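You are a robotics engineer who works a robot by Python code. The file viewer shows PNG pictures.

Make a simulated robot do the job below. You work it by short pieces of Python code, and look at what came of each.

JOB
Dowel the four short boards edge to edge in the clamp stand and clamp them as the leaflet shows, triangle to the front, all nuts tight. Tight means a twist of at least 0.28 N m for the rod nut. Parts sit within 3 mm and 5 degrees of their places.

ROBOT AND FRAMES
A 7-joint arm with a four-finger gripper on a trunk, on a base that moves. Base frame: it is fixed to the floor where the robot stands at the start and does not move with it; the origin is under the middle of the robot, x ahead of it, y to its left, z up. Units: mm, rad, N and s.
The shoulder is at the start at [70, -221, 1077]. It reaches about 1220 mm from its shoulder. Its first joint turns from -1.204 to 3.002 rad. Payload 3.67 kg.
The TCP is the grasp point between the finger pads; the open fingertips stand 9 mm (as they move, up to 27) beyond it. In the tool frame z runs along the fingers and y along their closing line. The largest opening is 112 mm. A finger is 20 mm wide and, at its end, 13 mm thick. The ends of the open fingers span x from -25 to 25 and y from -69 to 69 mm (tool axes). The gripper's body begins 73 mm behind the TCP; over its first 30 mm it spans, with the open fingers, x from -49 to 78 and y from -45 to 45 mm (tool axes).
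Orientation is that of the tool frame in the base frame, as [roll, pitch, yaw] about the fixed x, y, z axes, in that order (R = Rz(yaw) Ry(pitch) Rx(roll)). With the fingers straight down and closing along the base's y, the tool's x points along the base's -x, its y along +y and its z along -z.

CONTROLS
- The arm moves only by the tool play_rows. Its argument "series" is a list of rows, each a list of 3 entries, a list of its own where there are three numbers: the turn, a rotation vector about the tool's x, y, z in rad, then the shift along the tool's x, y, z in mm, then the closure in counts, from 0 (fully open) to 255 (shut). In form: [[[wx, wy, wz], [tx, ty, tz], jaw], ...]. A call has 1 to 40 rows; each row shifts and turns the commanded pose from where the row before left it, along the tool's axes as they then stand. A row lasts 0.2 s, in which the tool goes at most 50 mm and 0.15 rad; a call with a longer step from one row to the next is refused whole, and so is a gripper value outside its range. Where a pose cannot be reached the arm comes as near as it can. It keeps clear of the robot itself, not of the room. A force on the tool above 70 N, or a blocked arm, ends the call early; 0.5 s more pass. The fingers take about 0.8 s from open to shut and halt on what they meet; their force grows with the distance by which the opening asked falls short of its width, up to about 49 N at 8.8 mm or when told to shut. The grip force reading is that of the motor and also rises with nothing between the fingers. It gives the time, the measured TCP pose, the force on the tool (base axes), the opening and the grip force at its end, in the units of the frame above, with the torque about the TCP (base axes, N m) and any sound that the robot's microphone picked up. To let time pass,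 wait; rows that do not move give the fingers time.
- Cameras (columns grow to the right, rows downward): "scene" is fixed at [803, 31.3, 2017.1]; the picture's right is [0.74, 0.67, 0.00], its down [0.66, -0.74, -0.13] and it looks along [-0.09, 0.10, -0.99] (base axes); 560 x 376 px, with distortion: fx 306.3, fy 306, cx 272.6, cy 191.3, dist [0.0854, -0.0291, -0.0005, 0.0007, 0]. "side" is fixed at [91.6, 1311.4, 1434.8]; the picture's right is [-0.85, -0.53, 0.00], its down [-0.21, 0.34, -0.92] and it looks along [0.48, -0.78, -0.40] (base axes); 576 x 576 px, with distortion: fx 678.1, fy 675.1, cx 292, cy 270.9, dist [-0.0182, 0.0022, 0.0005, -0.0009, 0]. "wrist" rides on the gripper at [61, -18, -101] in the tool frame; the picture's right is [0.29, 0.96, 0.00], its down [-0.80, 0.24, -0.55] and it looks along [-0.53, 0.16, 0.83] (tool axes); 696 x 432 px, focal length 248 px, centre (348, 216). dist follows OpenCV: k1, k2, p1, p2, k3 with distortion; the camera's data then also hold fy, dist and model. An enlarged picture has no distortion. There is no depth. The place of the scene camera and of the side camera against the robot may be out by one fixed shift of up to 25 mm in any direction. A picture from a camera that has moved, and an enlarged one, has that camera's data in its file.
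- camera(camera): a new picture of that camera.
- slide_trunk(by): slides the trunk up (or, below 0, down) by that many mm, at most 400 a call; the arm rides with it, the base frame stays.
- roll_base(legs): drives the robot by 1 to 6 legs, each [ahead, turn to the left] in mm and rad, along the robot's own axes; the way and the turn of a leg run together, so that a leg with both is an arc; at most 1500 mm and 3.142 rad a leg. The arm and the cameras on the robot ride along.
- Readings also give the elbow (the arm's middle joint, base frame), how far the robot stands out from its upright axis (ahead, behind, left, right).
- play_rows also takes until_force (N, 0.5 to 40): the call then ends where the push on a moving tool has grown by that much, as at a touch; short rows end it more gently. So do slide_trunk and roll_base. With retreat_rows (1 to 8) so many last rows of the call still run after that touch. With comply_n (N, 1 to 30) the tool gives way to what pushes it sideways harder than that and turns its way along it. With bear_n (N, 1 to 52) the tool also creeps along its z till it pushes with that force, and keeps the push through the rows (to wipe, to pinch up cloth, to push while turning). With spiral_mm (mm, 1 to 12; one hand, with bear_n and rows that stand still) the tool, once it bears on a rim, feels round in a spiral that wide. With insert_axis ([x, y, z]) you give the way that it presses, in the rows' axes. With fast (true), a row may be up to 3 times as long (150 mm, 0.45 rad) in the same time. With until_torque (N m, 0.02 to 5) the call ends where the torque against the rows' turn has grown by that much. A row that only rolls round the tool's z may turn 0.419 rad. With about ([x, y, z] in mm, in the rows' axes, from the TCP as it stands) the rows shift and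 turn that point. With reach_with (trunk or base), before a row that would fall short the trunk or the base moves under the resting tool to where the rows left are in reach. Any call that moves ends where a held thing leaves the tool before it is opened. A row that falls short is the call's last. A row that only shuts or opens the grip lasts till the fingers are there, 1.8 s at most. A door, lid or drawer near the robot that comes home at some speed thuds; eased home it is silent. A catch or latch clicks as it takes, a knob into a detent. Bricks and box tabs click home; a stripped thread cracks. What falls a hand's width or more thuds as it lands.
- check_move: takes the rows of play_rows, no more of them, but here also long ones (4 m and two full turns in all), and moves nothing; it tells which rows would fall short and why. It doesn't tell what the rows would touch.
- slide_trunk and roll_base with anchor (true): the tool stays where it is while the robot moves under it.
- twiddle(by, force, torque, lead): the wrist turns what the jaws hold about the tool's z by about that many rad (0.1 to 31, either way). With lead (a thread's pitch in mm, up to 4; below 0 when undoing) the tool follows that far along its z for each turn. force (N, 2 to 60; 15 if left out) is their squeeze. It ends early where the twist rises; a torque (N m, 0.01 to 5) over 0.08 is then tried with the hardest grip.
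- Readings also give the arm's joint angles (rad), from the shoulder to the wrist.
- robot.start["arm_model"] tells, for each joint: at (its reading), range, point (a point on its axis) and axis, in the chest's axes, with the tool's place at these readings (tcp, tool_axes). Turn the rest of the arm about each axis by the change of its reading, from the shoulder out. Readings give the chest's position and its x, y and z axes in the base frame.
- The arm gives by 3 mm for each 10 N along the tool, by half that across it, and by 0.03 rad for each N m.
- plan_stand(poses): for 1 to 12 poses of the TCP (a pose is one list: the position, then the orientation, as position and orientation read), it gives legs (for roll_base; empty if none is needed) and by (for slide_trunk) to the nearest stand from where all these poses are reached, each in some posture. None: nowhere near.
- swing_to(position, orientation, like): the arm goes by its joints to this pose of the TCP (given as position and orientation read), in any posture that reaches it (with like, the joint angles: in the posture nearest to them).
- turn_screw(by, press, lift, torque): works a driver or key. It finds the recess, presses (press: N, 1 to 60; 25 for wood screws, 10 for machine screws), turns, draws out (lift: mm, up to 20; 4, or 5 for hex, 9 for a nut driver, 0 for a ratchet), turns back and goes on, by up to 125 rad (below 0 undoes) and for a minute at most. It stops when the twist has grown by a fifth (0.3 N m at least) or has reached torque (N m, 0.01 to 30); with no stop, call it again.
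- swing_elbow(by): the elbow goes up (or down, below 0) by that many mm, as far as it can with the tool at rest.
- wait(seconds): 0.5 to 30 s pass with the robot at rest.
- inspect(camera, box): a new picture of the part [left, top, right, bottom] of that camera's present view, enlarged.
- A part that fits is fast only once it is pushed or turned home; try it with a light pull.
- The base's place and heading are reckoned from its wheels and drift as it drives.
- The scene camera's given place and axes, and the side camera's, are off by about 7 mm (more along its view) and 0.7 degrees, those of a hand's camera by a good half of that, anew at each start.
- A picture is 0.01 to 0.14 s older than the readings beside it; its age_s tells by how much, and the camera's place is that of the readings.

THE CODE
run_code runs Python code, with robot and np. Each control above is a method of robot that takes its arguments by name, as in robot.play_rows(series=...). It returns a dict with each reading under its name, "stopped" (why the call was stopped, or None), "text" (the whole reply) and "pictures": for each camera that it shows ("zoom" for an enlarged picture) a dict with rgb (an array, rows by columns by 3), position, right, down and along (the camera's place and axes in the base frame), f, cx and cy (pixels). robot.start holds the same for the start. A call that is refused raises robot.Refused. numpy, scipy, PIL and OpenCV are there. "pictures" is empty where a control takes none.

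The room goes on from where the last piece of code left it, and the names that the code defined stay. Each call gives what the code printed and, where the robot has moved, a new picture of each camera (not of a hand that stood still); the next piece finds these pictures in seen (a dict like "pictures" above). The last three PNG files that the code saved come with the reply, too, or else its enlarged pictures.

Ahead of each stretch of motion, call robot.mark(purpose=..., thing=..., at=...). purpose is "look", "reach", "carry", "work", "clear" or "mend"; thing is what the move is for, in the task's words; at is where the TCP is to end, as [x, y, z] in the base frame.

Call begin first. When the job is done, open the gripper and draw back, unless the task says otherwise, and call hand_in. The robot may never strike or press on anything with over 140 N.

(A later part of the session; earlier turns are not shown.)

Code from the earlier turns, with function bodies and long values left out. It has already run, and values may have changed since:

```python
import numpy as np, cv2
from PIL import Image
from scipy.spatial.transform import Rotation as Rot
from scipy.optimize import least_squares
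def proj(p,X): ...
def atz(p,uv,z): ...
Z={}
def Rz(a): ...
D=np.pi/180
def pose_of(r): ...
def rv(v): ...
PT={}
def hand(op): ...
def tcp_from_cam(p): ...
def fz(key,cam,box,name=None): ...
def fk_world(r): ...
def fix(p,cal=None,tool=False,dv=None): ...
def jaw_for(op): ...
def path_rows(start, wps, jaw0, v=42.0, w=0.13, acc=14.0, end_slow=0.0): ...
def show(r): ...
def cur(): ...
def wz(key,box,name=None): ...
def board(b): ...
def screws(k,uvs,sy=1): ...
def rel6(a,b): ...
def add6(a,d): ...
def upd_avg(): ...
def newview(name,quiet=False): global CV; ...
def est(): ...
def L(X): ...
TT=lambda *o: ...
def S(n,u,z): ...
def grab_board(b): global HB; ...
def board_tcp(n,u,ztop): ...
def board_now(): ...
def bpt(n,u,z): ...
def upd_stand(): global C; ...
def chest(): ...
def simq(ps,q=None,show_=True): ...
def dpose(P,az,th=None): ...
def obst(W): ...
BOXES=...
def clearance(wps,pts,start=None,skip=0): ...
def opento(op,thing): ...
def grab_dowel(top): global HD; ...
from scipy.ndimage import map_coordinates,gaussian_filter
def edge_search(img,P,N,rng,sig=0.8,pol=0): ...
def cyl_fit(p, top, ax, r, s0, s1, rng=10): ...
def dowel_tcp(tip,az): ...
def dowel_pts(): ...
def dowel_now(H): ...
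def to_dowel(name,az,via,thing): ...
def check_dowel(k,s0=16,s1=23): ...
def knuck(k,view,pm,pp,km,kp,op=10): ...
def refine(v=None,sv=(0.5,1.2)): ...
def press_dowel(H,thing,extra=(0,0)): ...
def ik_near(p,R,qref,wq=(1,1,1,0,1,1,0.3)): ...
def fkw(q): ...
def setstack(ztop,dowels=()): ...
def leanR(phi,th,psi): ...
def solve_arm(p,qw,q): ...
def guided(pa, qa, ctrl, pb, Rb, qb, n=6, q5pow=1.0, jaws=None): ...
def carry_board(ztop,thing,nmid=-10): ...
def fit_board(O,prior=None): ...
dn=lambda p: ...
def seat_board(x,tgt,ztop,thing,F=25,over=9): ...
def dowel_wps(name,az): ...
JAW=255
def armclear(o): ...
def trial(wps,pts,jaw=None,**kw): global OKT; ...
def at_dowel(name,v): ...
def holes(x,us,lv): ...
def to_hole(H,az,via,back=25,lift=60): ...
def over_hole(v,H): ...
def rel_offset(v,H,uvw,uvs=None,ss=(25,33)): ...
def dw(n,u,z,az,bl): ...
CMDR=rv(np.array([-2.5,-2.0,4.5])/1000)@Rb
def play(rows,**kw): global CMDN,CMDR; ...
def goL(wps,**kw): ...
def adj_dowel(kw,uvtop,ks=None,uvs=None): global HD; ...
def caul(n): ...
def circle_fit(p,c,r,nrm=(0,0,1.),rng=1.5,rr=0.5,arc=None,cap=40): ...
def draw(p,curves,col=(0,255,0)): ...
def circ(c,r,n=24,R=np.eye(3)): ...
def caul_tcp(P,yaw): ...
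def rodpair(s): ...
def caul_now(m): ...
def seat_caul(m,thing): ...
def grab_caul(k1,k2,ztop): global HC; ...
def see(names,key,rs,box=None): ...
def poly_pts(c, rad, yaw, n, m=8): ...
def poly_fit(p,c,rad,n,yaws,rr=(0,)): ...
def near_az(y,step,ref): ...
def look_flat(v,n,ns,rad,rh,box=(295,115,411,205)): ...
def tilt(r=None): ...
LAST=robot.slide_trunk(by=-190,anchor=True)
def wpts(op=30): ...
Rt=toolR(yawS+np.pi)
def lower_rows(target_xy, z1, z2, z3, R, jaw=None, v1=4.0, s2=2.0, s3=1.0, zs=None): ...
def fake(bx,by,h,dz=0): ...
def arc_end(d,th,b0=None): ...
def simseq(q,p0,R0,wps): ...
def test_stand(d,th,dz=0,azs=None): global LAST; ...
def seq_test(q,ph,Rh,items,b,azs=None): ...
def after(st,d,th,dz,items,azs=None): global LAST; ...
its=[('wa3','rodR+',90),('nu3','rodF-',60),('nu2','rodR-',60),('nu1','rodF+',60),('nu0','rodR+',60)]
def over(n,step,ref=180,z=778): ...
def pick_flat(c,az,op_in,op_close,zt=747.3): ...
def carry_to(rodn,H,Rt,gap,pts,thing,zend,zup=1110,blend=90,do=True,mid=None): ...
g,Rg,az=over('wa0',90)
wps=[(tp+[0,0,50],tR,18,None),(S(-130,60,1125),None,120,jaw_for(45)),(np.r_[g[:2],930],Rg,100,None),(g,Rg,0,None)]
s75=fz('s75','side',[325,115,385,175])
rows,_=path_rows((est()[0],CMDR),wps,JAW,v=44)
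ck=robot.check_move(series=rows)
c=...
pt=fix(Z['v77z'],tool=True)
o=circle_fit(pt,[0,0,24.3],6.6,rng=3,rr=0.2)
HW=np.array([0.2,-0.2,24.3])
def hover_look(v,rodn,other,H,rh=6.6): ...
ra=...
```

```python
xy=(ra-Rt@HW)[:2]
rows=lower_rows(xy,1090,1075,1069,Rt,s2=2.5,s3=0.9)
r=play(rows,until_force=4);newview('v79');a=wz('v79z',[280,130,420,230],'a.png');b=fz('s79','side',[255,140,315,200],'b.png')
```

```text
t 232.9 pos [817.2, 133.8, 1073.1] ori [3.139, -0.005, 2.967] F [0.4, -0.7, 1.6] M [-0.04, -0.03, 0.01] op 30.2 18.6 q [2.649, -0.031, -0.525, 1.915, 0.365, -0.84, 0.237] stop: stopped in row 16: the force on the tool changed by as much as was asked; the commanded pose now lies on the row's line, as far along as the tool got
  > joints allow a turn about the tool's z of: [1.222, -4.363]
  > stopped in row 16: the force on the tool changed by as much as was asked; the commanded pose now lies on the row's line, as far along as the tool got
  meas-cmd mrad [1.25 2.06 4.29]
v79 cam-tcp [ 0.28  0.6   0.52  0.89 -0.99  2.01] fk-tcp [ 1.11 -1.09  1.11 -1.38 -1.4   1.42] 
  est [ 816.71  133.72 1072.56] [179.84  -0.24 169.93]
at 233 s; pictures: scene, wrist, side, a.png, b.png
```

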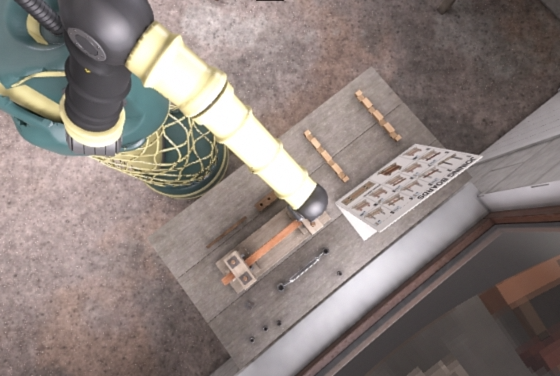

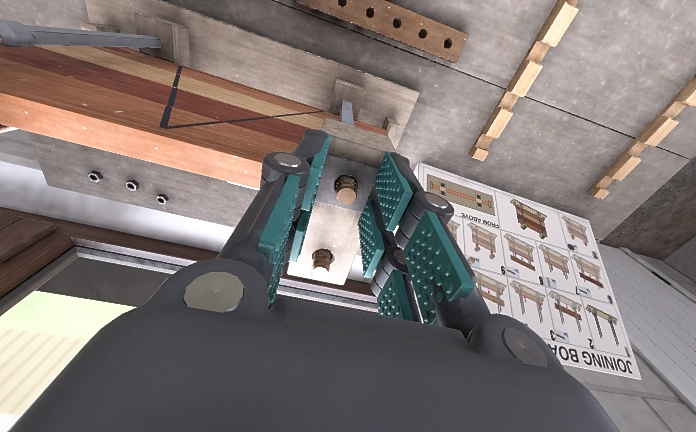

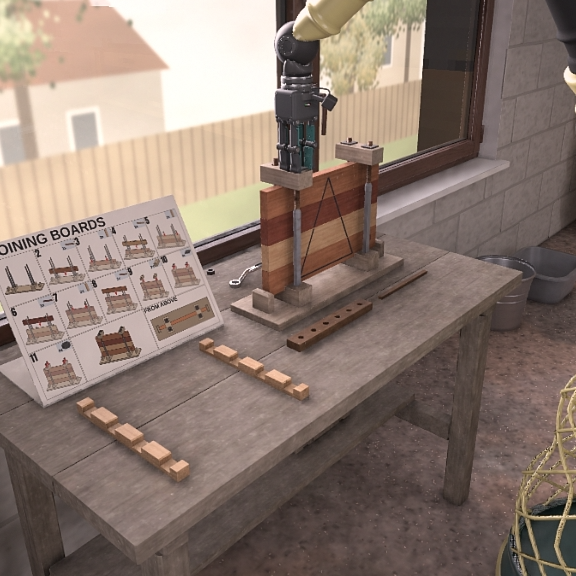

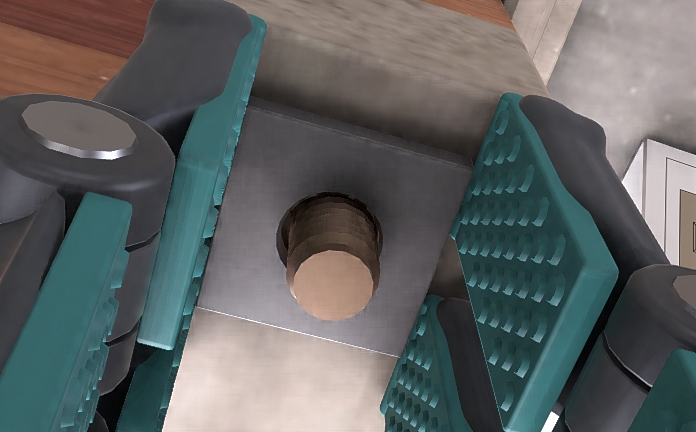

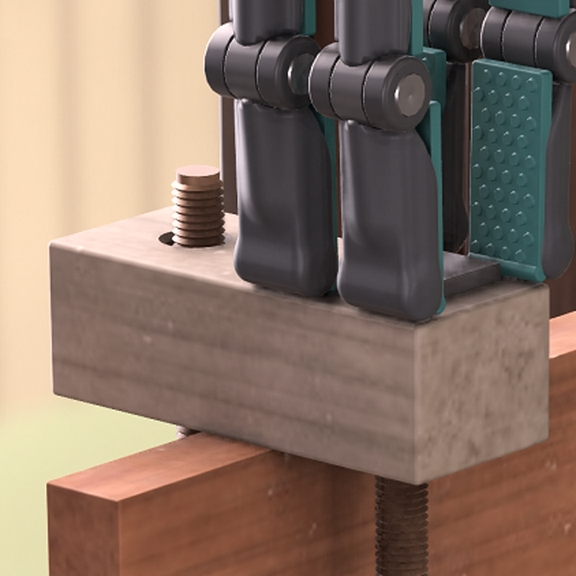

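```python
def after_ride(d,th,dz,lift,items,azs=None):
    global LAST
    L0=LAST;tp,tR=est();q=simq([(tp+[0,0,lift],tR)]*2,None,False)[-1,:7]
    try:
        b=arc_end(d,th);LAST=fake(*b,dz);b0=L0['robot x, y, heading'];Rr=Rz(th)
        ph=Rr@(tp+[0,0,lift]-[b0[0],b0[1],0])+[b[0],b[1],dz];print('== stand',np.round(b,2),dz,'hand',ph.round(),'base n',L(np.r_[b[:2],0]).round())
        return seq_test(q,ph,Rr@tR,items,b,azs)
    finally: LAST=L0
for d,th,dz,lift in [(110,-30,0,80),(110,-30,90,0),(120,-28,90,0)]: after_ride(d,th*D,dz,lift,its)
print(BOXES)
```

```text
== stand [130.85  72.8    0.25] 0 hand [ 864. -219. 1153.] base n [-694.  -51.    0.]
wa3 az 196 rel [ 684. -507.] q [ 2.18  0.34 -0.25  1.74  0.04 -0.4  -0.49] err 0.001 q6 -0.99 -0.4 dq 0.1 arm 22 | rodR+ q [ 2.64 -0.28 -0.08  1.77  0.36 -0.91  0.27] err 0.001
nu3 az 160 rel [ 752. -615.] q [ 2.07  0.41 -0.3   1.41  0.14 -0.61 -0.01] err 0.001 q6 -1.05 -0.61 dq 0.06 arm 93 | rodF- q [ 2.85 -0.04 -0.29  2.15  0.18 -0.73  0.02] err 0.001
nu2 az 192 rel [ 779. -555.] q [ 2.07  0.38 -0.21  1.42  0.01 -0.6  -0.4 ] err 0.001 q6 -1.02 -0.6 dq 0.1 arm 59 | rodR- q [ 2.76 -0.03 -0.32  2.01  0.2  -0.78 -0.01] err 0.001
nu1 az 178 rel [ 818. -513.] q [ 2.02  0.27 -0.24  1.36  0.17 -0.65 -0.18] err 0.001 q6 -1.05 -0.65 dq 0.11 arm 41 | rodF+ q [ 2.74 -0.28  0.01  1.9   0.34 -0.85  0.32] err 0.001
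nu0 az 166 rel [ 947. -236.] q [ 1.88 -0.06 -0.13  1.07  0.19 -0.82  0.37] err 0.001 q6 -1.18 -0.82 dq 0.12 arm 16 | rodR+ q [ 2.65 -0.19  0.01  1.77  0.21 -0.88  0.39] err 0.001
== stand [130.85  72.8    0.25] 90 hand [ 864. -219. 1163.] base n [-694.  -51.    0.]
wa3 az 196 rel [ 684. -507.] q [ 2.02  0.38 -0.19  1.66  0.02 -0.32 -0.48] err 0.001 q6 -0.84 -0.32 dq 0.09 arm 26 | rodR+ q [ 2.53 -0.26 -0.05  1.81  0.36 -0.75  0.27] err 0.001
nu3 az 160 rel [ 752. -615.] q [ 1.91  0.44 -0.24  1.33  0.17 -0.55 -0.03] err 0.001 q6 -0.91 -0.55 dq 0.07 arm 100 | rodF- q [ 2.71  0.02 -0.26  2.19  0.17 -0.54  0.03] err 0.001
nu2 az 192 rel [ 779. -555.] q [ 1.91  0.42 -0.13  1.34 -0.02 -0.54 -0.38] err 0.001 q6 -0.88 -0.54 dq 0.1 arm 69 | rodR- q [ 2.64  0.05 -0.27  2.05  0.16 -0.6   0.03] err 0.001
nu1 az 178 rel [ 818. -513.] q [ 1.87  0.31 -0.16  1.27  0.11 -0.59 -0.14] err 0.001 q6 -0.91 -0.59 dq 0.11 arm 53 | rodF+ q [ 2.61 -0.25  0.05  1.94  0.3  -0.68  0.36] err 0.001
nu0 az 166 rel [ 947. -236.] q [ 1.73 -0.05 -0.11  0.96  0.17 -0.78  0.39] err 0.001 q6 -1.05 -0.77 dq 0.12 arm 25 | rodR+ q [ 2.53 -0.18  0.03  1.81  0.2  -0.73  0.4 ] err 0.001
== stand [138.59  79.52   0.28] 90 hand [ 881. -186. 1163.] base n [-688.  -43.    0.]
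wa3 az 196 rel [ 656. -535.] q [ 2.04  0.44 -0.21  1.69  0.   -0.3  -0.48] err 0.001 q6 -0.84 -0.3 dq 0.1 arm 27 | rodR+ q [ 2.55 -0.24 -0.08  1.85  0.37 -0.73  0.25] err 0.001
nu3 az 160 rel [ 721. -645.] q [ 1.93  0.48 -0.27  1.37  0.18 -0.53 -0.06] err 0.001 q6 -0.89 -0.53 dq 0.07 arm 102 | rodF- q [ 2.73  0.04 -0.31  2.23  0.18 -0.52 -0.  ] err 0.001
nu2 az 192 rel [ 750. -586.] q [ 1.94  0.46 -0.16  1.38 -0.01 -0.52 -0.41] err 0.001 q6 -0.86 -0.52 dq 0.1 arm 71 | rodR- q [ 2.66  0.06 -0.33  2.09  0.18 -0.59 -0.01] err 0.001
nu1 az 178 rel [ 790. -546.] q [ 1.89  0.35 -0.19  1.32  0.13 -0.56 -0.18] err 0.001 q6 -0.89 -0.56 dq 0.11 arm 57 | rodF+ q [ 2.63 -0.24  0.01  1.98  0.33 -0.66  0.32] err 0.001
nu0 az 166 rel [ 929. -273.] q [ 1.76 -0.02 -0.14  1.04  0.22 -0.74  0.35] err 0.001 q6 -1.02 -0.74 dq 0.12 arm 30 | rodR+ q [ 2.55 -0.17 -0.02  1.85  0.23 -0.71  0.36] err 0.001
{'stack': (array([ -11, -200,  760]), array([  11,  200, 1007])), 'bench': (array([-400, -450,  600]), array([400, 900, 720])), 'blocks': (array([ -75, -240,  720]), array([ 75, 240, 781])), 'leaf1': (array([ 40, 290, 720]), array([260, 760, 800])), 'leaf2': (array([ 80, 290, 800]), array([260, 760, 890])), 'leaf3': (array([125, 280, 890]), array([260, 760, 990])), 'bearers': (array([-275,  385,  720]), array([  0, 680, 740])), 'holder': (array([-160,   25,  720]), array([-130,  275,  736])), 'cA': (array([ -55,  107, 1007]), array([  55,  153, 1042])), 'cB': (array([ -55, -153, 1007]), array([  55, -107, 1042]))}
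at 233 s; pictures: none, as the robot has not moved
```

```python
opento(38,'washer')
tp=cur()[0];robot.mark(purpose='clear',thing='washer',at=[float(tp[0]),float(tp[1]),float(tp[2]+90)])
r=robot.slide_trunk(by=90);LAST=r;show(r)
if not r['stopped'] and r['position'][2]>1150:
    newview('v80');Z['s80']=robot.camera(camera='side')['pictures']['side']
    h0=r['robot x, y, heading'][2]
    robot.mark(purpose='reach',thing='washer',at=[864.,-219.,1163.])
    r=robot.roll_base(legs=[[110,-30*D]]);LAST=r;show(r);tilt();CMDR=Rz(r['robot x, y, heading'][2]-h0)@CMDR;print(r['robot x, y, heading'])
    newview('v81');print(Rot.from_matrix(cur()[1]@CMDR.T).as_rotvec()*1000)
```

```text
t 233.7 pos [816.9, 134.3, 1072.6] ori [3.139, -0.005, 2.965] F [-0.07, -0.24, 0.6] M [0.01, 0.02, 0.0] op 37.7 0.1 q [2.648, -0.033, -0.524, 1.915, 0.365, -0.84, 0.237] stop: None
  > joints allow a turn about the tool's z of: [1.222, -4.363]
  meas-cmd mrad [1.25 2.06 2.29]
t 235.4 pos [817.9, 134.2, 1161.2] ori [3.139, -0.005, 2.965] F [0.9, -0.1, 0.1] M [0.04, -0.01, -0.02] op 37.7 0.0 q [2.648, -0.033, -0.525, 1.915, 0.367, -0.84, 0.237] stop: None
v80 cam-tcp [ 0.26 -0.54  0.57 -2.44 -0.66 -0.53] fk-tcp [ 1.28 -1.49  0.83 -0.93 -1.39 -0.18] 
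  est [ 817.27  133.62 1160.73] [179.79  -0.25 169.9 ]
t 237.8 pos [868.5, -214.1, 1162.5] ori [3.139, 0.0, 2.441] F [0.0, 0.4, 0.1] M [-0.01, 0.02, -0.04] op 37.7 0.1 q [2.648, -0.037, -0.527, 1.915, 0.368, -0.84, 0.244] stop: None
chest [132.1, 67.8, 1235.4] roll,pitch,yaw mrad [ 0.01  0.1  -3.05] elbow [519.7, -57.4, 1678.2] out [711.0, 280.0, 300.0, 528.0]
[134.6, 68.9, 0.258]
v81 cam-tcp [ 1.81  0.43  0.31 -0.76  1.01  0.23] fk-tcp [ 0.2   0.37 -0.13  0.97 -0.52 -0.12] 
  est [ 868.16 -213.46 1162.44] [179.86  -0.01 139.86]
[-1.1  -2.67 -6.7 ]
at 238 s; pictures: scene, wrist, side
```

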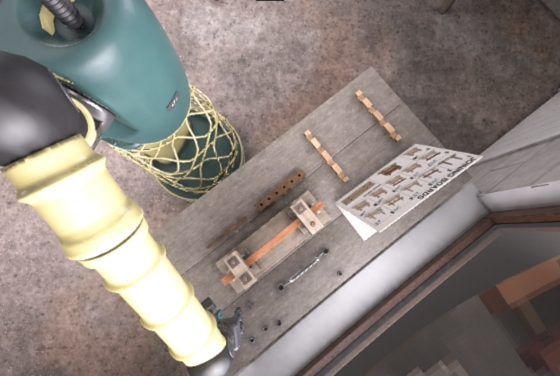

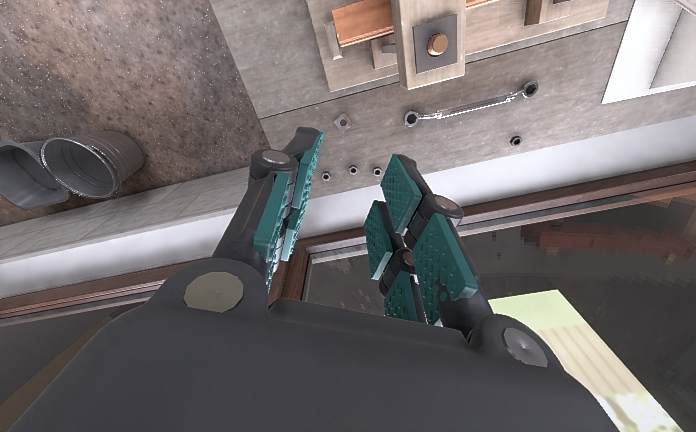

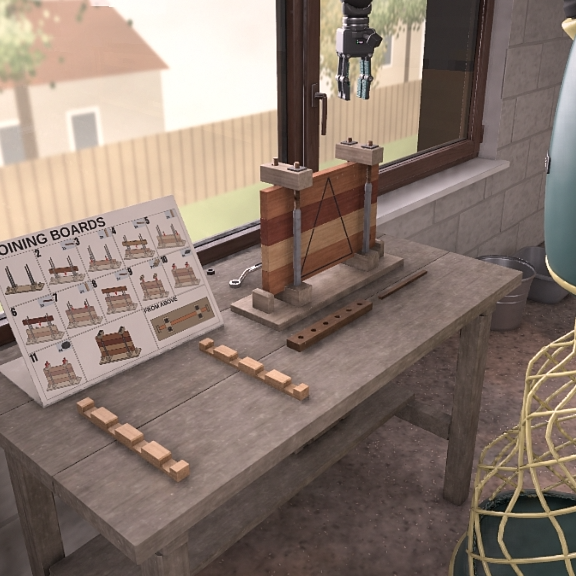

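```python
print(proj(fix(Z['v81']),[PT[n] for n in ['rodR-','wa3','nu0','nu1','nu2','nu3']]))
a=wz('v81a',[380,0,496,80]);b=wz('v81b',[295,100,425,190]);c_=wz('v81c',[460,100,576,180])
ims=[]
for k,ns in [('v81a',['rodR-']),('v81b',['wa3','nu1','nu2','nu3']),('v81c',['nu0'])]:
    p=fix(Z[k]);ims.append(draw(p,[circ(PT[n],5 if n[0]=='r' else 6.4,8) for n in ns]))
Image.fromarray(np.hstack(ims[:2])).save('a.png');Image.fromarray(ims[2]).save('b.png')
fz('s81','side',[310,10,406,106],'c.png')
```

```text
[[431.2   45.14]
 [340.   122.62]
 [512.94 143.16]
 [374.07 172.42]
 [349.82 170.42]
 [322.43 176.56]]
at 238 s; pictures: a.png, b.png, c.png
```

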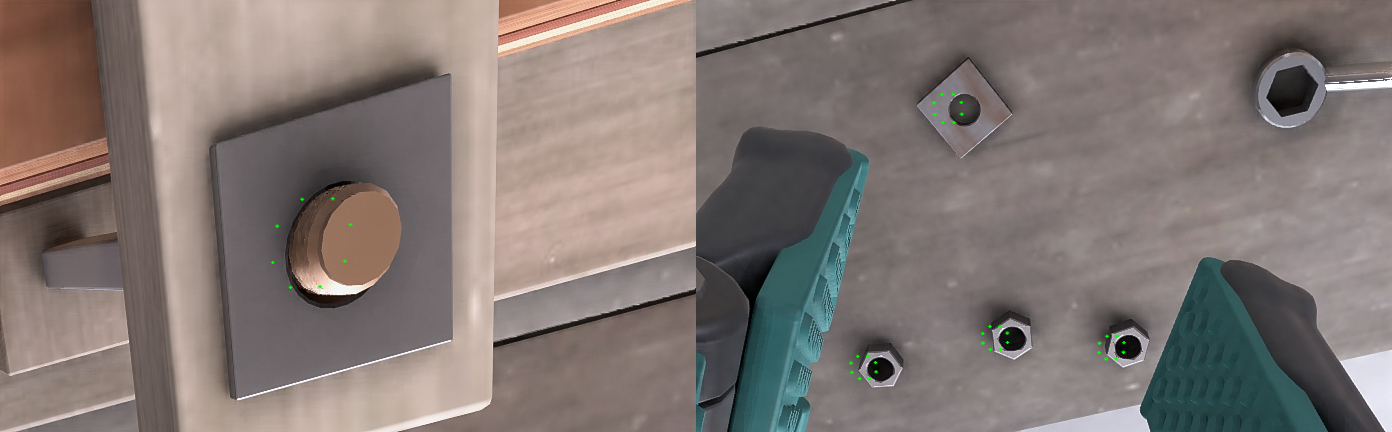

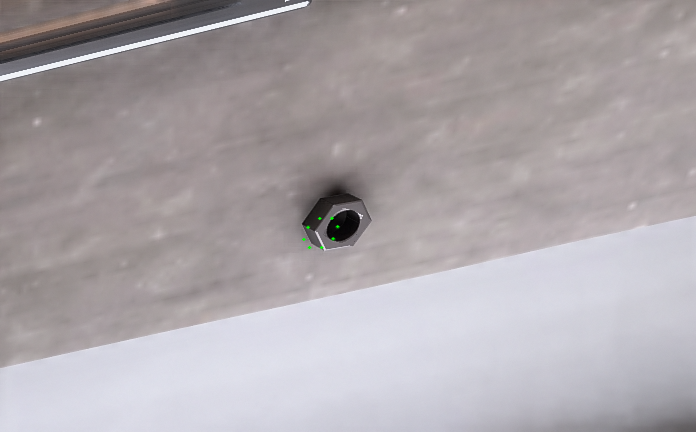

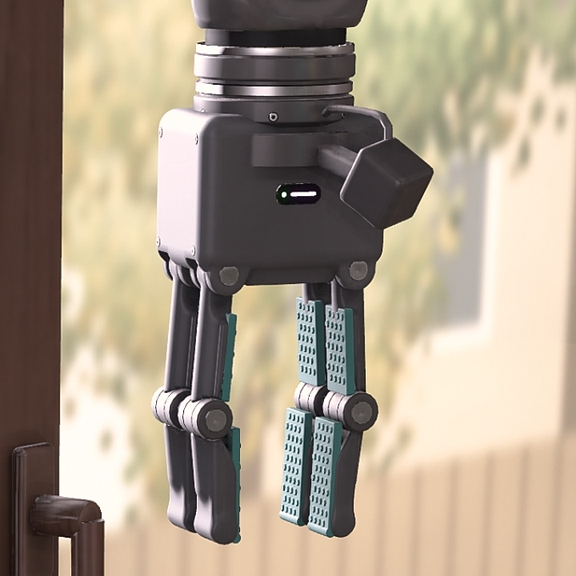

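```python
O=[('v81a','rodR-',(361,235.5)),('v81b','wa3',(964.5-696,109.5)),('v81b','nu3',(881-696,370)),('v81b','nu2',(1012-696,339)),('v81b','nu1',(1128.5-696,347)),('v81c','nu0',(342.5,225.5))]
Xs=[]
for k,n,uv in O:
    p=fix(Z[k]);X=atz(p,uv,PT[n][2]);X=np.array(X).reshape(3);o=circle_fit(p,X,5 if n[0]=='r' else 6.4,rng=0.8,rr=0.3);Xs.append(o[0]);print(n,X-PT[n],o[0]-PT[n],round(o[1],2))
def res(x):
    r=[]
    for (k,n,uv),X in zip(O,Xs):
        # wrist orientation error allowed for as well
        Xc=X+np.r_[x[3:5],0]*(1162-X[2])/1000
        r.append(((Rz(x[2]/1000)@Xc+[x[0],x[1],0])-PT[n])[:2]/(0.3 if n[0]=='r' else 0.6))
    return np.r_[np.concatenate(r),x[3:5]/1.2]
s=least_squares(res,np.zeros(5));print(s.x,s.fun.round(1))
T2=s.x[:3].copy()
```

```text
rodR- [1.66 5.99 0.  ] [2.08 5.92 0.  ] 4.94
wa3 [3.25 6.43 0.  ] [3.63 6.39 0.  ] 6.78
nu3 [4.58 7.15 0.  ] [4.64 7.21 0.  ] 6.4
nu2 [3.72 7.25 0.  ] [4.37 7.61 0.  ] 6.39
nu1 [2.99 7.62 0.  ] [3.79 7.53 0.  ] 6.25
nu0 [0.26 8.24 0.  ] [0.91 8.74 0.  ] 6.25
[-0.93  2.04 -9.53 -1.12  0.38] [-0.7  0.2 -0.2 -0.3  0.1 -0.4  0.7  0.1  0.5 -0.5  0.5  0.6 -0.9  0.3]
at 238 s; pictures: none, as the robot has not moved
```

```python
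def W2(pose): 
    Rr=Rz(T2[2]/1000);return Rr@np.array(pose[0],float)+[T2[0],T2[1],0],Rr@pose[1]
_pose_of0=pose_of;_tfc0=tcp_from_cam;_fkw0=fk_world
def cur(): return W2(_pose_of0(LAST))
def chest(): return W2((np.array(LAST['chest position']),np.array(LAST['chest axes']).T))
def tcp_from_cam(p): return W2(_tfc0(p))
def fk_world(r): return W2(_fkw0(r))
newview('v82');CMDR=rv(np.array([0.5,1.3,0])/1000)@est()[1];CMDN=1.
p=fix(wz('v82a',[380,0,496,80]));print(circle_fit(p,PT['rodR-'],5,rng=2,rr=.2)[0]-PT['rodR-'])
g,Rg,az=over('wa3',90);tp,tR=est();print(az/D,L(g),L(tp))
for ref in (196,106):
    g,Rg,az=over('wa3',90,ref)
    wps=[(np.r_[g[:2]+[8,-12],1080],Rg,60,jaw_for(45)),(g,Rg,0,None)]
    o,cl=trial(wps,hand(45),v=40)
```

```text
v82 cam-tcp [ 1.81  0.43  0.31 -0.76  1.01  0.23] fk-tcp [ 0.2   0.37 -0.13  0.97 -0.52 -0.12] 
  est [ 865.16 -219.69 1162.44] [179.86  -0.01 139.31]
[-0.08  0.06  0.  ]
196.0 [ 137.76 -229.64  778.  ] [  80.06 -209.52 1162.44]
rows 18 ik err 0.0007 max dq 0.09 margin [0.32 0.37 2.04 0.6  2.5  1.17 2.53] arm clear 33 
 end [   2.08    0.37   -0.21    1.7     0.02   -0.34   -0.47    0.    725.96 -212.39 1439.24] 
 [93, 91, 89, 86, 84, 81, 79, 77, 75, 74, 73, 72, 72, 72, 72, 73, 75, 76, 78, 80, 80, 78, 74, 71, 71, 70, 69, 70, 69, 68, 67, 67, 64, 59, 57, 45, 34, 27, 25, 23, 22]
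rows 15 ik err 0.0007 max dq 0.09 margin [0.33 0.37 1.96 0.6  2.14 1.17 2.38] arm clear 18 
 end [   2.02    0.17   -0.39    1.7     0.72   -0.43    0.54    0.    738.74 -114.46 1425.25] 
 [94, 91, 89, 87, 86, 86, 88, 89, 89, 89, 90, 90, 91, 92, 91, 78, 65, 52, 40, 30, 26, 26, 25, 24, 24, 23, 28, 38, 30, 22, 19, 17, 15]
at 238 s; pictures: 537_zoom.png
```

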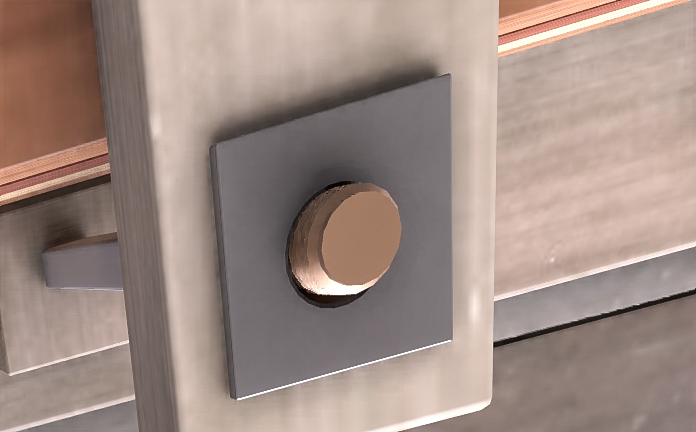

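```python
g,Rg,az=over('wa3',90,196)
wps=[(np.r_[g[:2]+[8,-12],1080],Rg,60,jaw_for(45)),(g,Rg,0,None)]
robot.mark(purpose='reach',thing='washer',at=[float(g[0]),float(g[1]),748.])
r=goL(wps,v=40);tilt();c,y=look_flat('v83','wa3',4,15,6.6);fz('s83','side',[310,90,420,200],'b.png')
print(armclear(np.array([LAST['joint angles']])))
```

```text
t 242.0 pos [922.5, -242.6, 775.9] ori [3.139, 0.004, -2.854] F [-0.8, -0.1, -0.2] M [-0.01, 0.0, 0.01] op 44.6 0.2 q [2.08, 0.38, -0.197, 1.698, -0.007, -0.342, -0.454] stop: None
  > joints allow a turn about the tool's z of: [4.363, -3.491]
  meas-cmd mrad [ 3.59 -3.15 -1.18]
  rows 18 err [ 0.81  0.34 -2.1 ] [ 3.59 -3.13 -1.19]
chest [131.2, 67.1, 1235.3] roll,pitch,yaw mrad [ 0.49  0.29 -3.05] elbow [725.2, -213.3, 1435.2] out [752.0, 280.0, 300.0, 562.0]
v83 cam-tcp [ 1.3   1.43 -0.62 -1.73  1.64 -2.28] fk-tcp [ 0.96  1.25 -0.78 -0.92  1.76 -2.22] 
  est [ 918.24 -248.69  776.37] [ 179.8     0.16 -163.98]
wa3 seen - known [-0.64 -0.    0.  ] hole r 6.83 yaw 16.0 apothem 14.8 scores 5.3 4.9
32.193779062195986
at 242 s; pictures: scene, wrist, side, a.png, b.png
```

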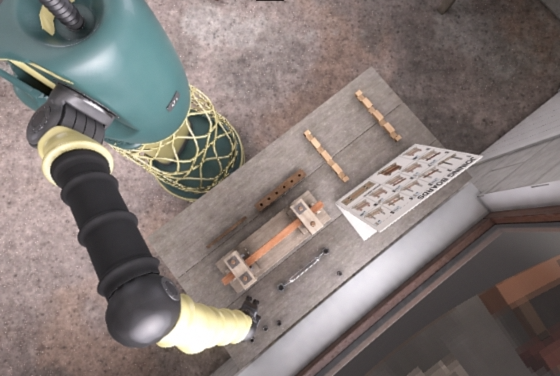

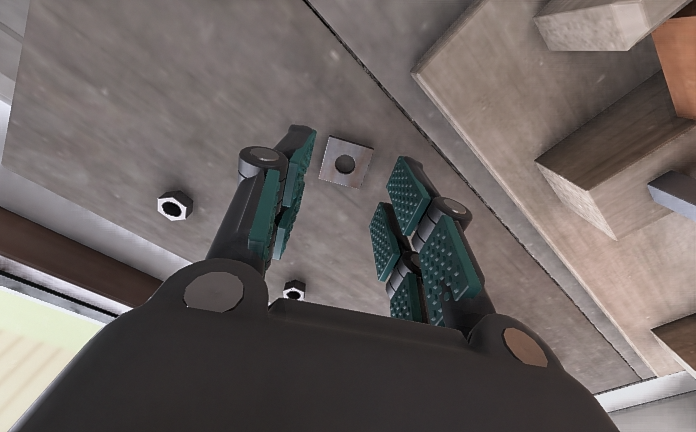

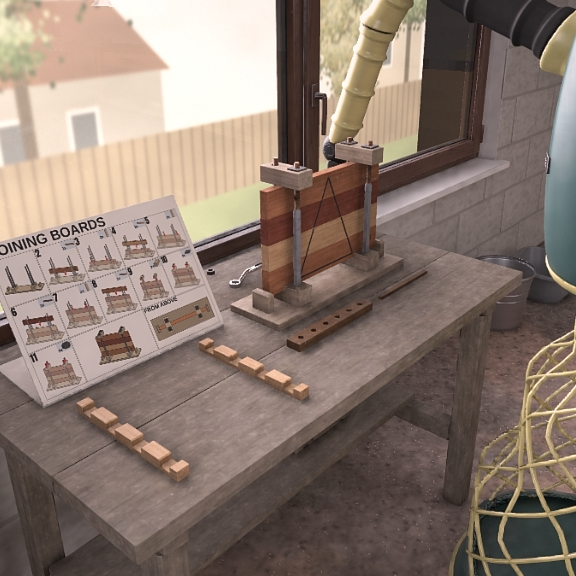

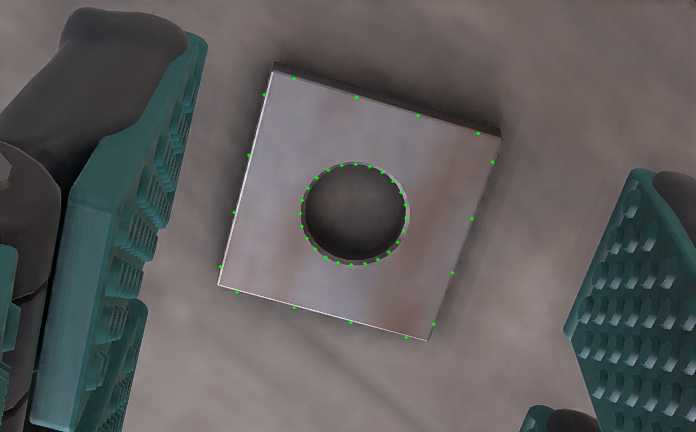

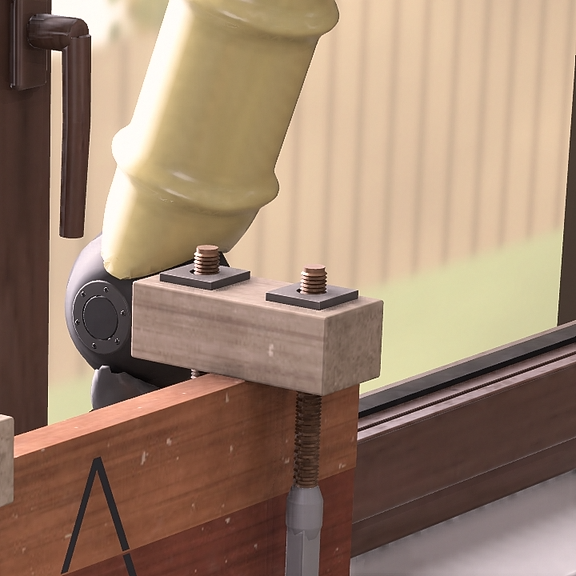

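```python
def RD(X): return [float(x) for x in Rz(-T2[2]/1000)@(np.array(X,float)-[T2[0],T2[1],0])]
def opento(op,thing):
    robot.mark(purpose='clear',thing=thing,at=RD(cur()[0]))
    return play([[[0,0,0],[0,0,0],jaw_for(op)]])
def carry_to(rodn,H,Rt,gap,pts,thing,zend,zup=1110,blend=90,do=True,mid=None):
    tp,tR=est();rod=PT[rodn];hov=rod+[0,0,gap]-Rt@H
    wps=[(tp+[0,0,25],tR,15,None),(np.r_[tp[:2] if mid is None else mid,zup],Rt,blend,None),(np.r_[hov[:2],zup+15],Rt,40,None),(hov,Rt,0,None)]
    o,cl=trial(wps,pts,v=40)
    if OKT and do and cl[3:].min()>=8:
        robot.mark(purpose='carry',thing=thing,at=RD([hov[0],hov[1],zend]));goL(wps,v=40);tilt();return True
    print('NOT MOVED');return False
print(armclear(simq([(np.r_[c[:2],745],Rg)]*2,None,False)))
r=pick_flat(c,196*D,41,26,zt=746.8);newview('v84');wz('v84z',[280,130,420,230],'a.png')
pt=fix(Z['v84z'],tool=True);o=circle_fit(pt,[0,0,24.3],6.6,rng=3,rr=0.2);print(o);Image.fromarray(draw(pt,[circ(o[0],o[1])])).save('a.png')
```

```text
26.456287759899325
t 245.9 pos [921.2, -243.9, 749.3] ori [-3.138, -0.002, -2.854] F [-0.28, 0.04, 0.01] M [0.01, 0.02, -0.01] op 30.0 19.4 q [2.028, 0.386, -0.183, 1.67, -0.007, -0.323, -0.45] stop: None
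  > joints allow a turn about the tool's z of: [4.363, -3.491]
  > a touch in row 13; it went on from row 16
  meas-cmd mrad [-1.68  0.68 -0.28]
v84 cam-tcp [-1.77  0.6   0.37 -1.59  0.25 -0.73] fk-tcp [ 0.55 -0.03  0.17 -2.43 -0.2   1.16] 
  est [ 918.25 -250.34  749.12] [-179.87   -0.12 -164.08]
(array([ 0.06, -0.42, 24.3 ]), np.float64(6.877410596943772), np.float64(5.586465871413365))
at 246 s; pictures: scene, wrist, side, a.png
```

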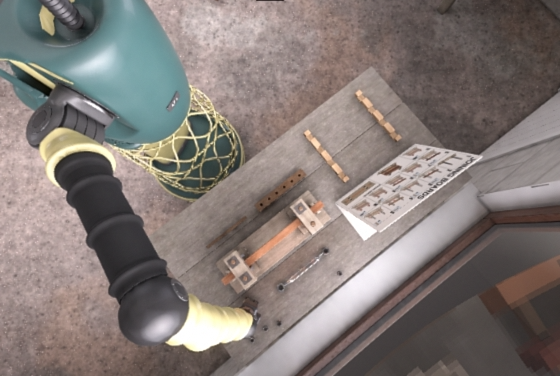

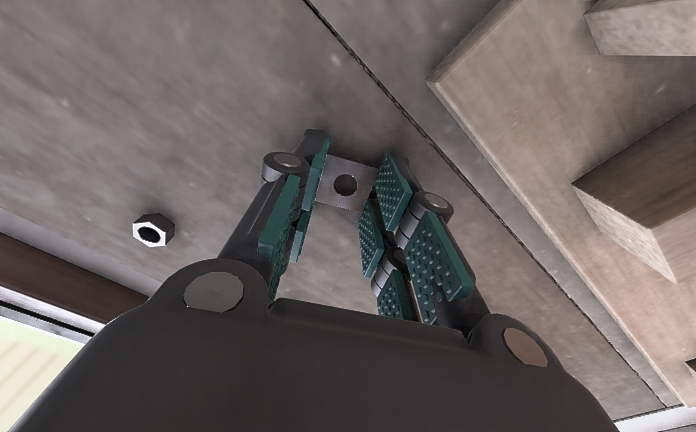

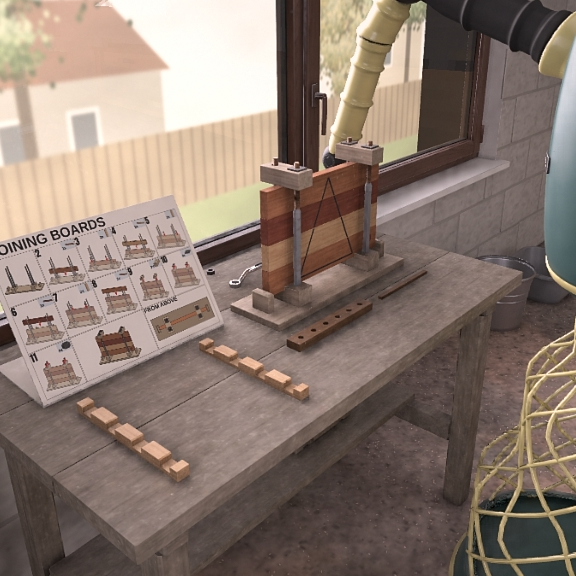

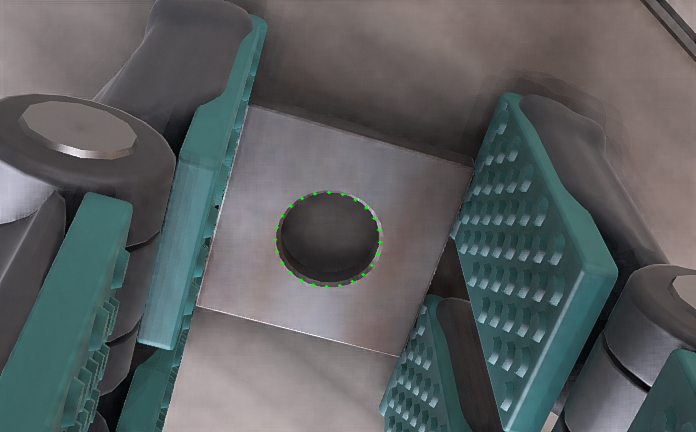

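```python
HW=np.array([0.2,-0.3,24.3])
if carry_to('rodR+',HW,Rt,15.5,wpts(),'washer',1072.,mid=(935,-240),blend=100):
    ra,rb=hover_look('v85','rodR+','rodF+',HW);b=fz('s85','side',[248,125,328,205],'b.png')
```

```text
rows 22 ik err 0.0006 max dq 0.06 margin [0.37 0.14 2.19 0.67 2.51 1.19 2.55] arm clear 28 
 end [   2.56   -0.26   -0.04    1.8     0.34   -0.78    0.29    0.    517.63   70.93 1636.71] 
 [10, 24, 27, 29, 32, 40, 51, 54, 56, 59, 59, 59, 59, 60, 60, 62, 66, 70, 70, 71, 73, 71, 68, 65, 65, 65, 64, 63, 60, 58, 55, 53, 52, 56, 62, 71, 82, 94, 83, 73, 64, 54, 46, 40, 39, 38, 32, 19, 12]
t 250.8 pos [874.9, 130.1, 1097.4] ori [-3.141, -0.002, 2.978] F [0.3, 0.0, -0.7] M [0.05, 0.01, 0.02] op 30.0 19.5 q [2.564, -0.213, 0.0, 1.806, 0.257, -0.764, 0.349] stop: None
  > joints allow a turn about the tool's z of: [0.175, -4.363]
  meas-cmd mrad [-0.22  2.1   4.4 ]
  rows 22 err [-1.14  0.15 -0.96] [-0.23  2.07  4.38]
chest [132.7, 67.4, 1236.1] roll,pitch,yaw mrad [ 0.32  0.11 -2.96] elbow [524.4, 51.6, 1640.2] out [794.0, 280.0, 300.0, 302.0]
v85 cam-tcp [-1.   -1.11 -0.16  2.62 -0.61 -0.13] fk-tcp [-1.91 -0.22 -1.08  0.42 -2.83  0.28] 
  est [ 876.06  123.19 1097.81] [-179.91   -0.05  170.08]
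rod [ 0.65 -0.18  0.  ] (np.float64(5.130000000000001), np.float64(6.324555320336761)) in tool [-0.67  0.19 39.25]
rodF+ [ 0.88 -0.29  0.  ] (np.float64(4.920198786467335), np.float64(4.006290863494992))
at 251 s; pictures: scene, wrist, side, a.png, b.png
```

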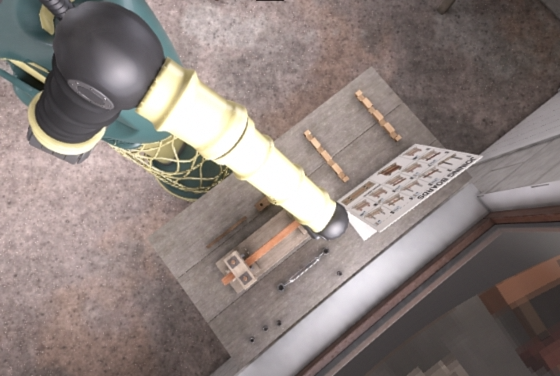

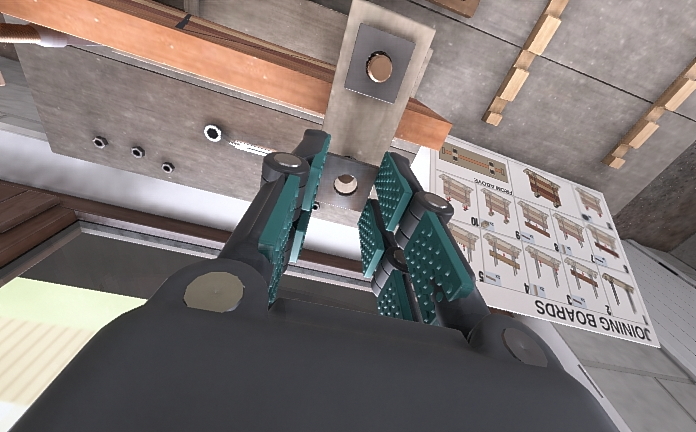

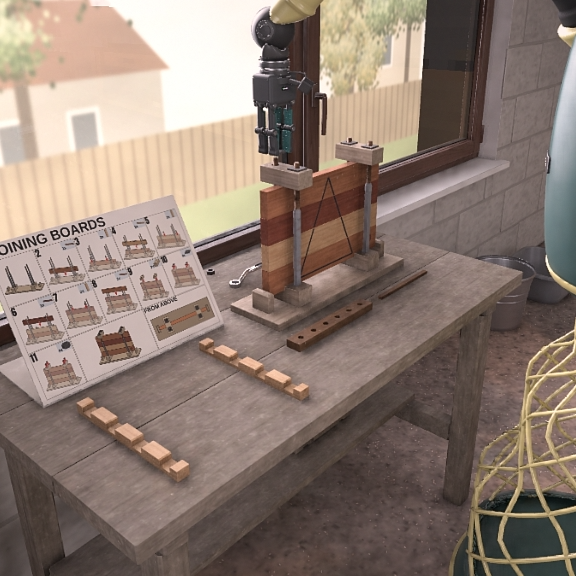

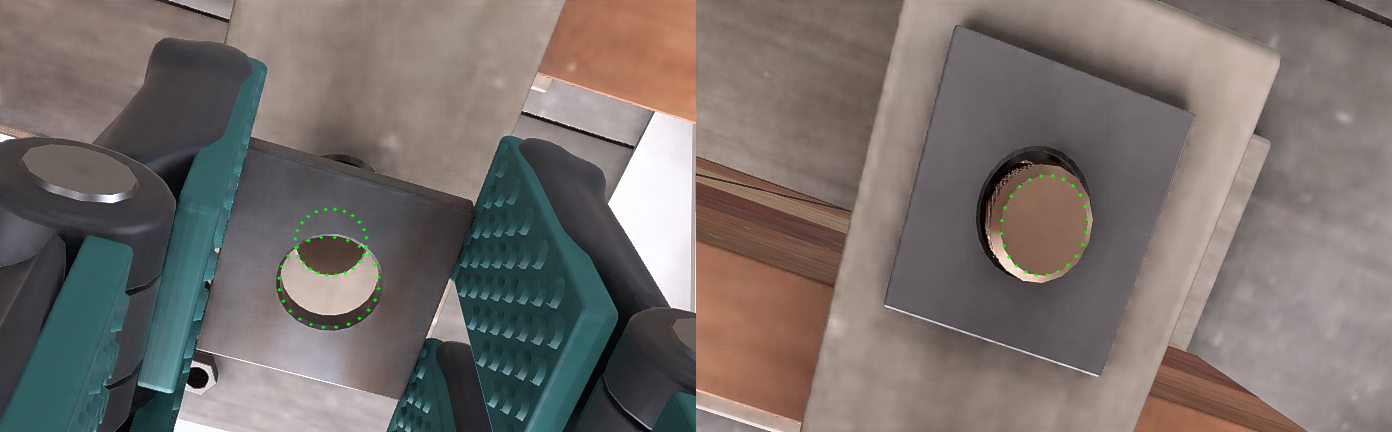

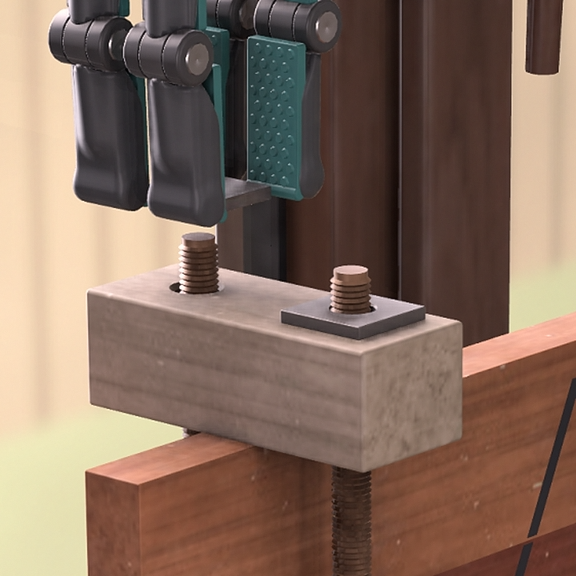

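```python
xy=(ra-Rt@HW)[:2]
rows=lower_rows(xy,1090,1075,1069,Rt,s2=2.5,s3=0.9)
r=play(rows,until_force=4);newview('v86');a=wz('v86z',[280,130,420,230],'a.png');b=fz('s86','side',[250,140,310,200],'b.png')
a=wz('v86n',[50,120,180,200],'c.png')
```

```text
t 254.6 pos [876.4, 130.7, 1072.1] ori [-3.14, -0.002, 2.969] F [0.4, 0.3, 1.0] M [0.04, 0.03, 0.0] op 30.0 19.5 q [2.525, -0.213, 0.0, 1.81, 0.262, -0.724, 0.354] stop: stopped in row 16: the force on the tool changed by as much as was asked; the commanded pose now lies on the row's line, as far along as the tool got
  > joints allow a turn about the tool's z of: [0.175, -4.363]
  > stopped in row 16: the force on the tool changed by as much as was asked; the commanded pose now lies on the row's line, as far along as the tool got
  meas-cmd mrad [-2.57  2.88 -1.37]
v86 cam-tcp [-0.53  0.74  0.75  0.65 -0.18  0.53] fk-tcp [-1.35 -1.    1.05  0.72 -0.42  0.71] 
  est [ 877.28  124.18 1071.5 ] [-179.88   -0.1   169.54]
at 255 s; pictures: scene, wrist, side, a.png, b.png, c.png
```

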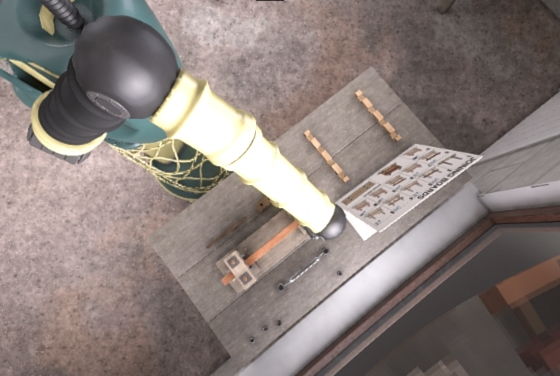

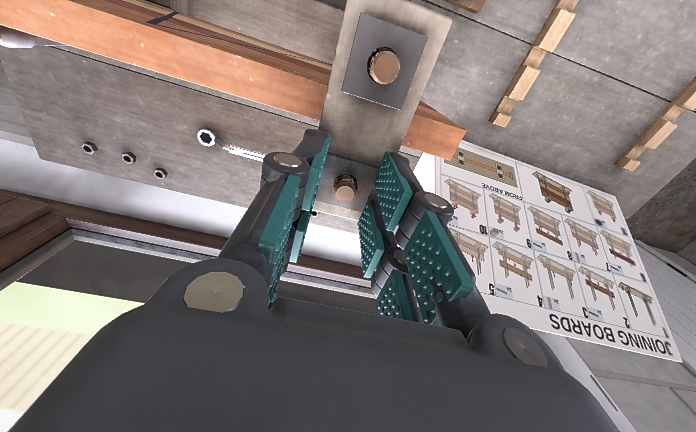

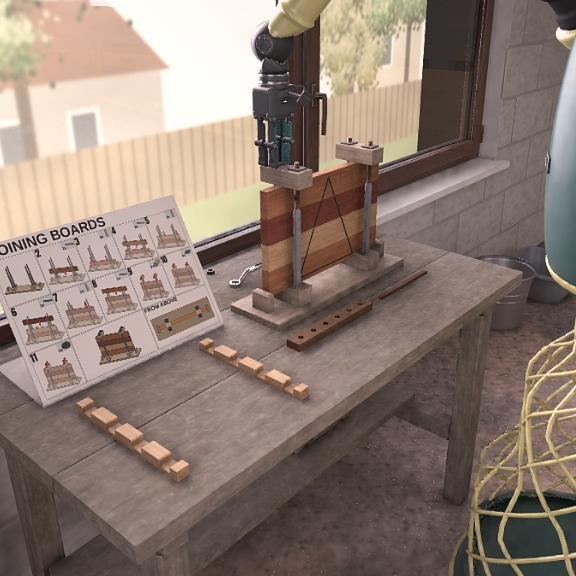

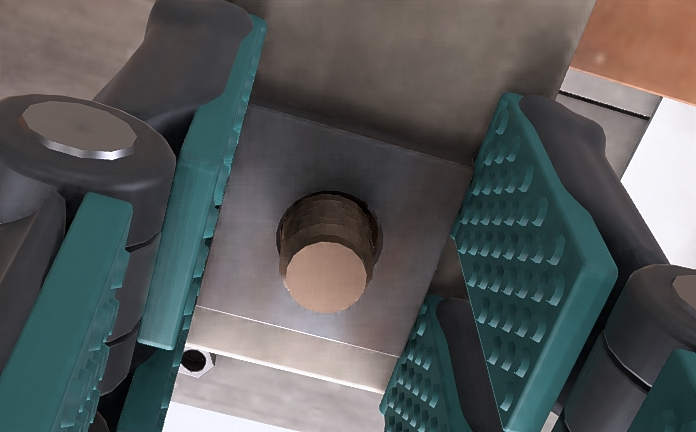

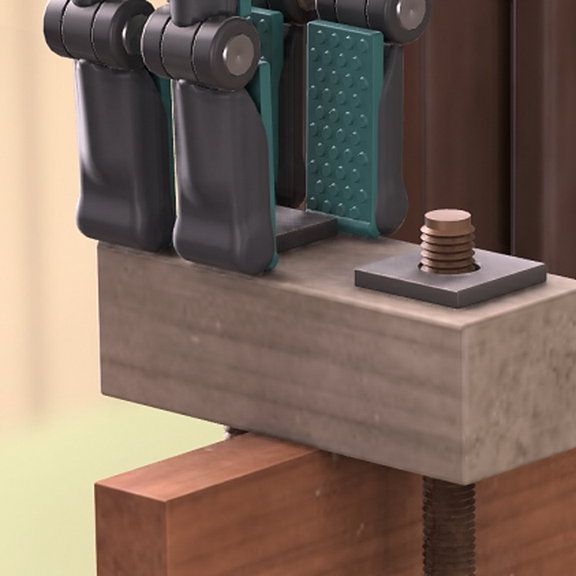

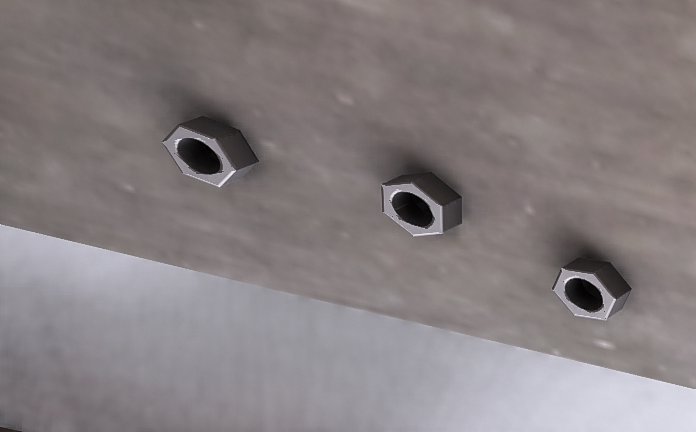

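```python
sc=fz('c86','scene',[250,200,450,334],'a.png');sd=fz('s86w','side',[140,200,300,360],'b.png')
# thread pitch on F+ and below the block
p=fix(Z['s86']);rod=PT['rodF+'];d=p['position']-rod;d[2]=0;d/=np.linalg.norm(d)
zz=np.arange(985,1003,0.05);P=proj(p,rod*[1,1,0]+d*5.5+np.outer(zz,[0,0,1]))
from scipy.ndimage import map_coordinates
pp=fix(fz('s86t','side',[280,185,310,215],'c.png'));zz=np.arange(965,1000,0.05);P=proj(pp,rod*[1,1,0]+d*5.5+np.outer(zz,[0,0,1]))
g_=map_coordinates(pp['rgb'].mean(2),[P[:,1],P[:,0]],order=1);g_-=gaussian_filter(g_,40)
ps_=np.arange(1.0,4.0,0.01);A_=[abs((g_*np.exp(2j*np.pi*zz/x)).sum()) for x in ps_];print('pitch',ps_[np.argmax(A_)],max(A_),np.median(A_))
```

```text
pitch 1.7300000000000006 2216.051484612309 204.3809171574818
at 255 s; pictures: a.png, b.png, c.png
```

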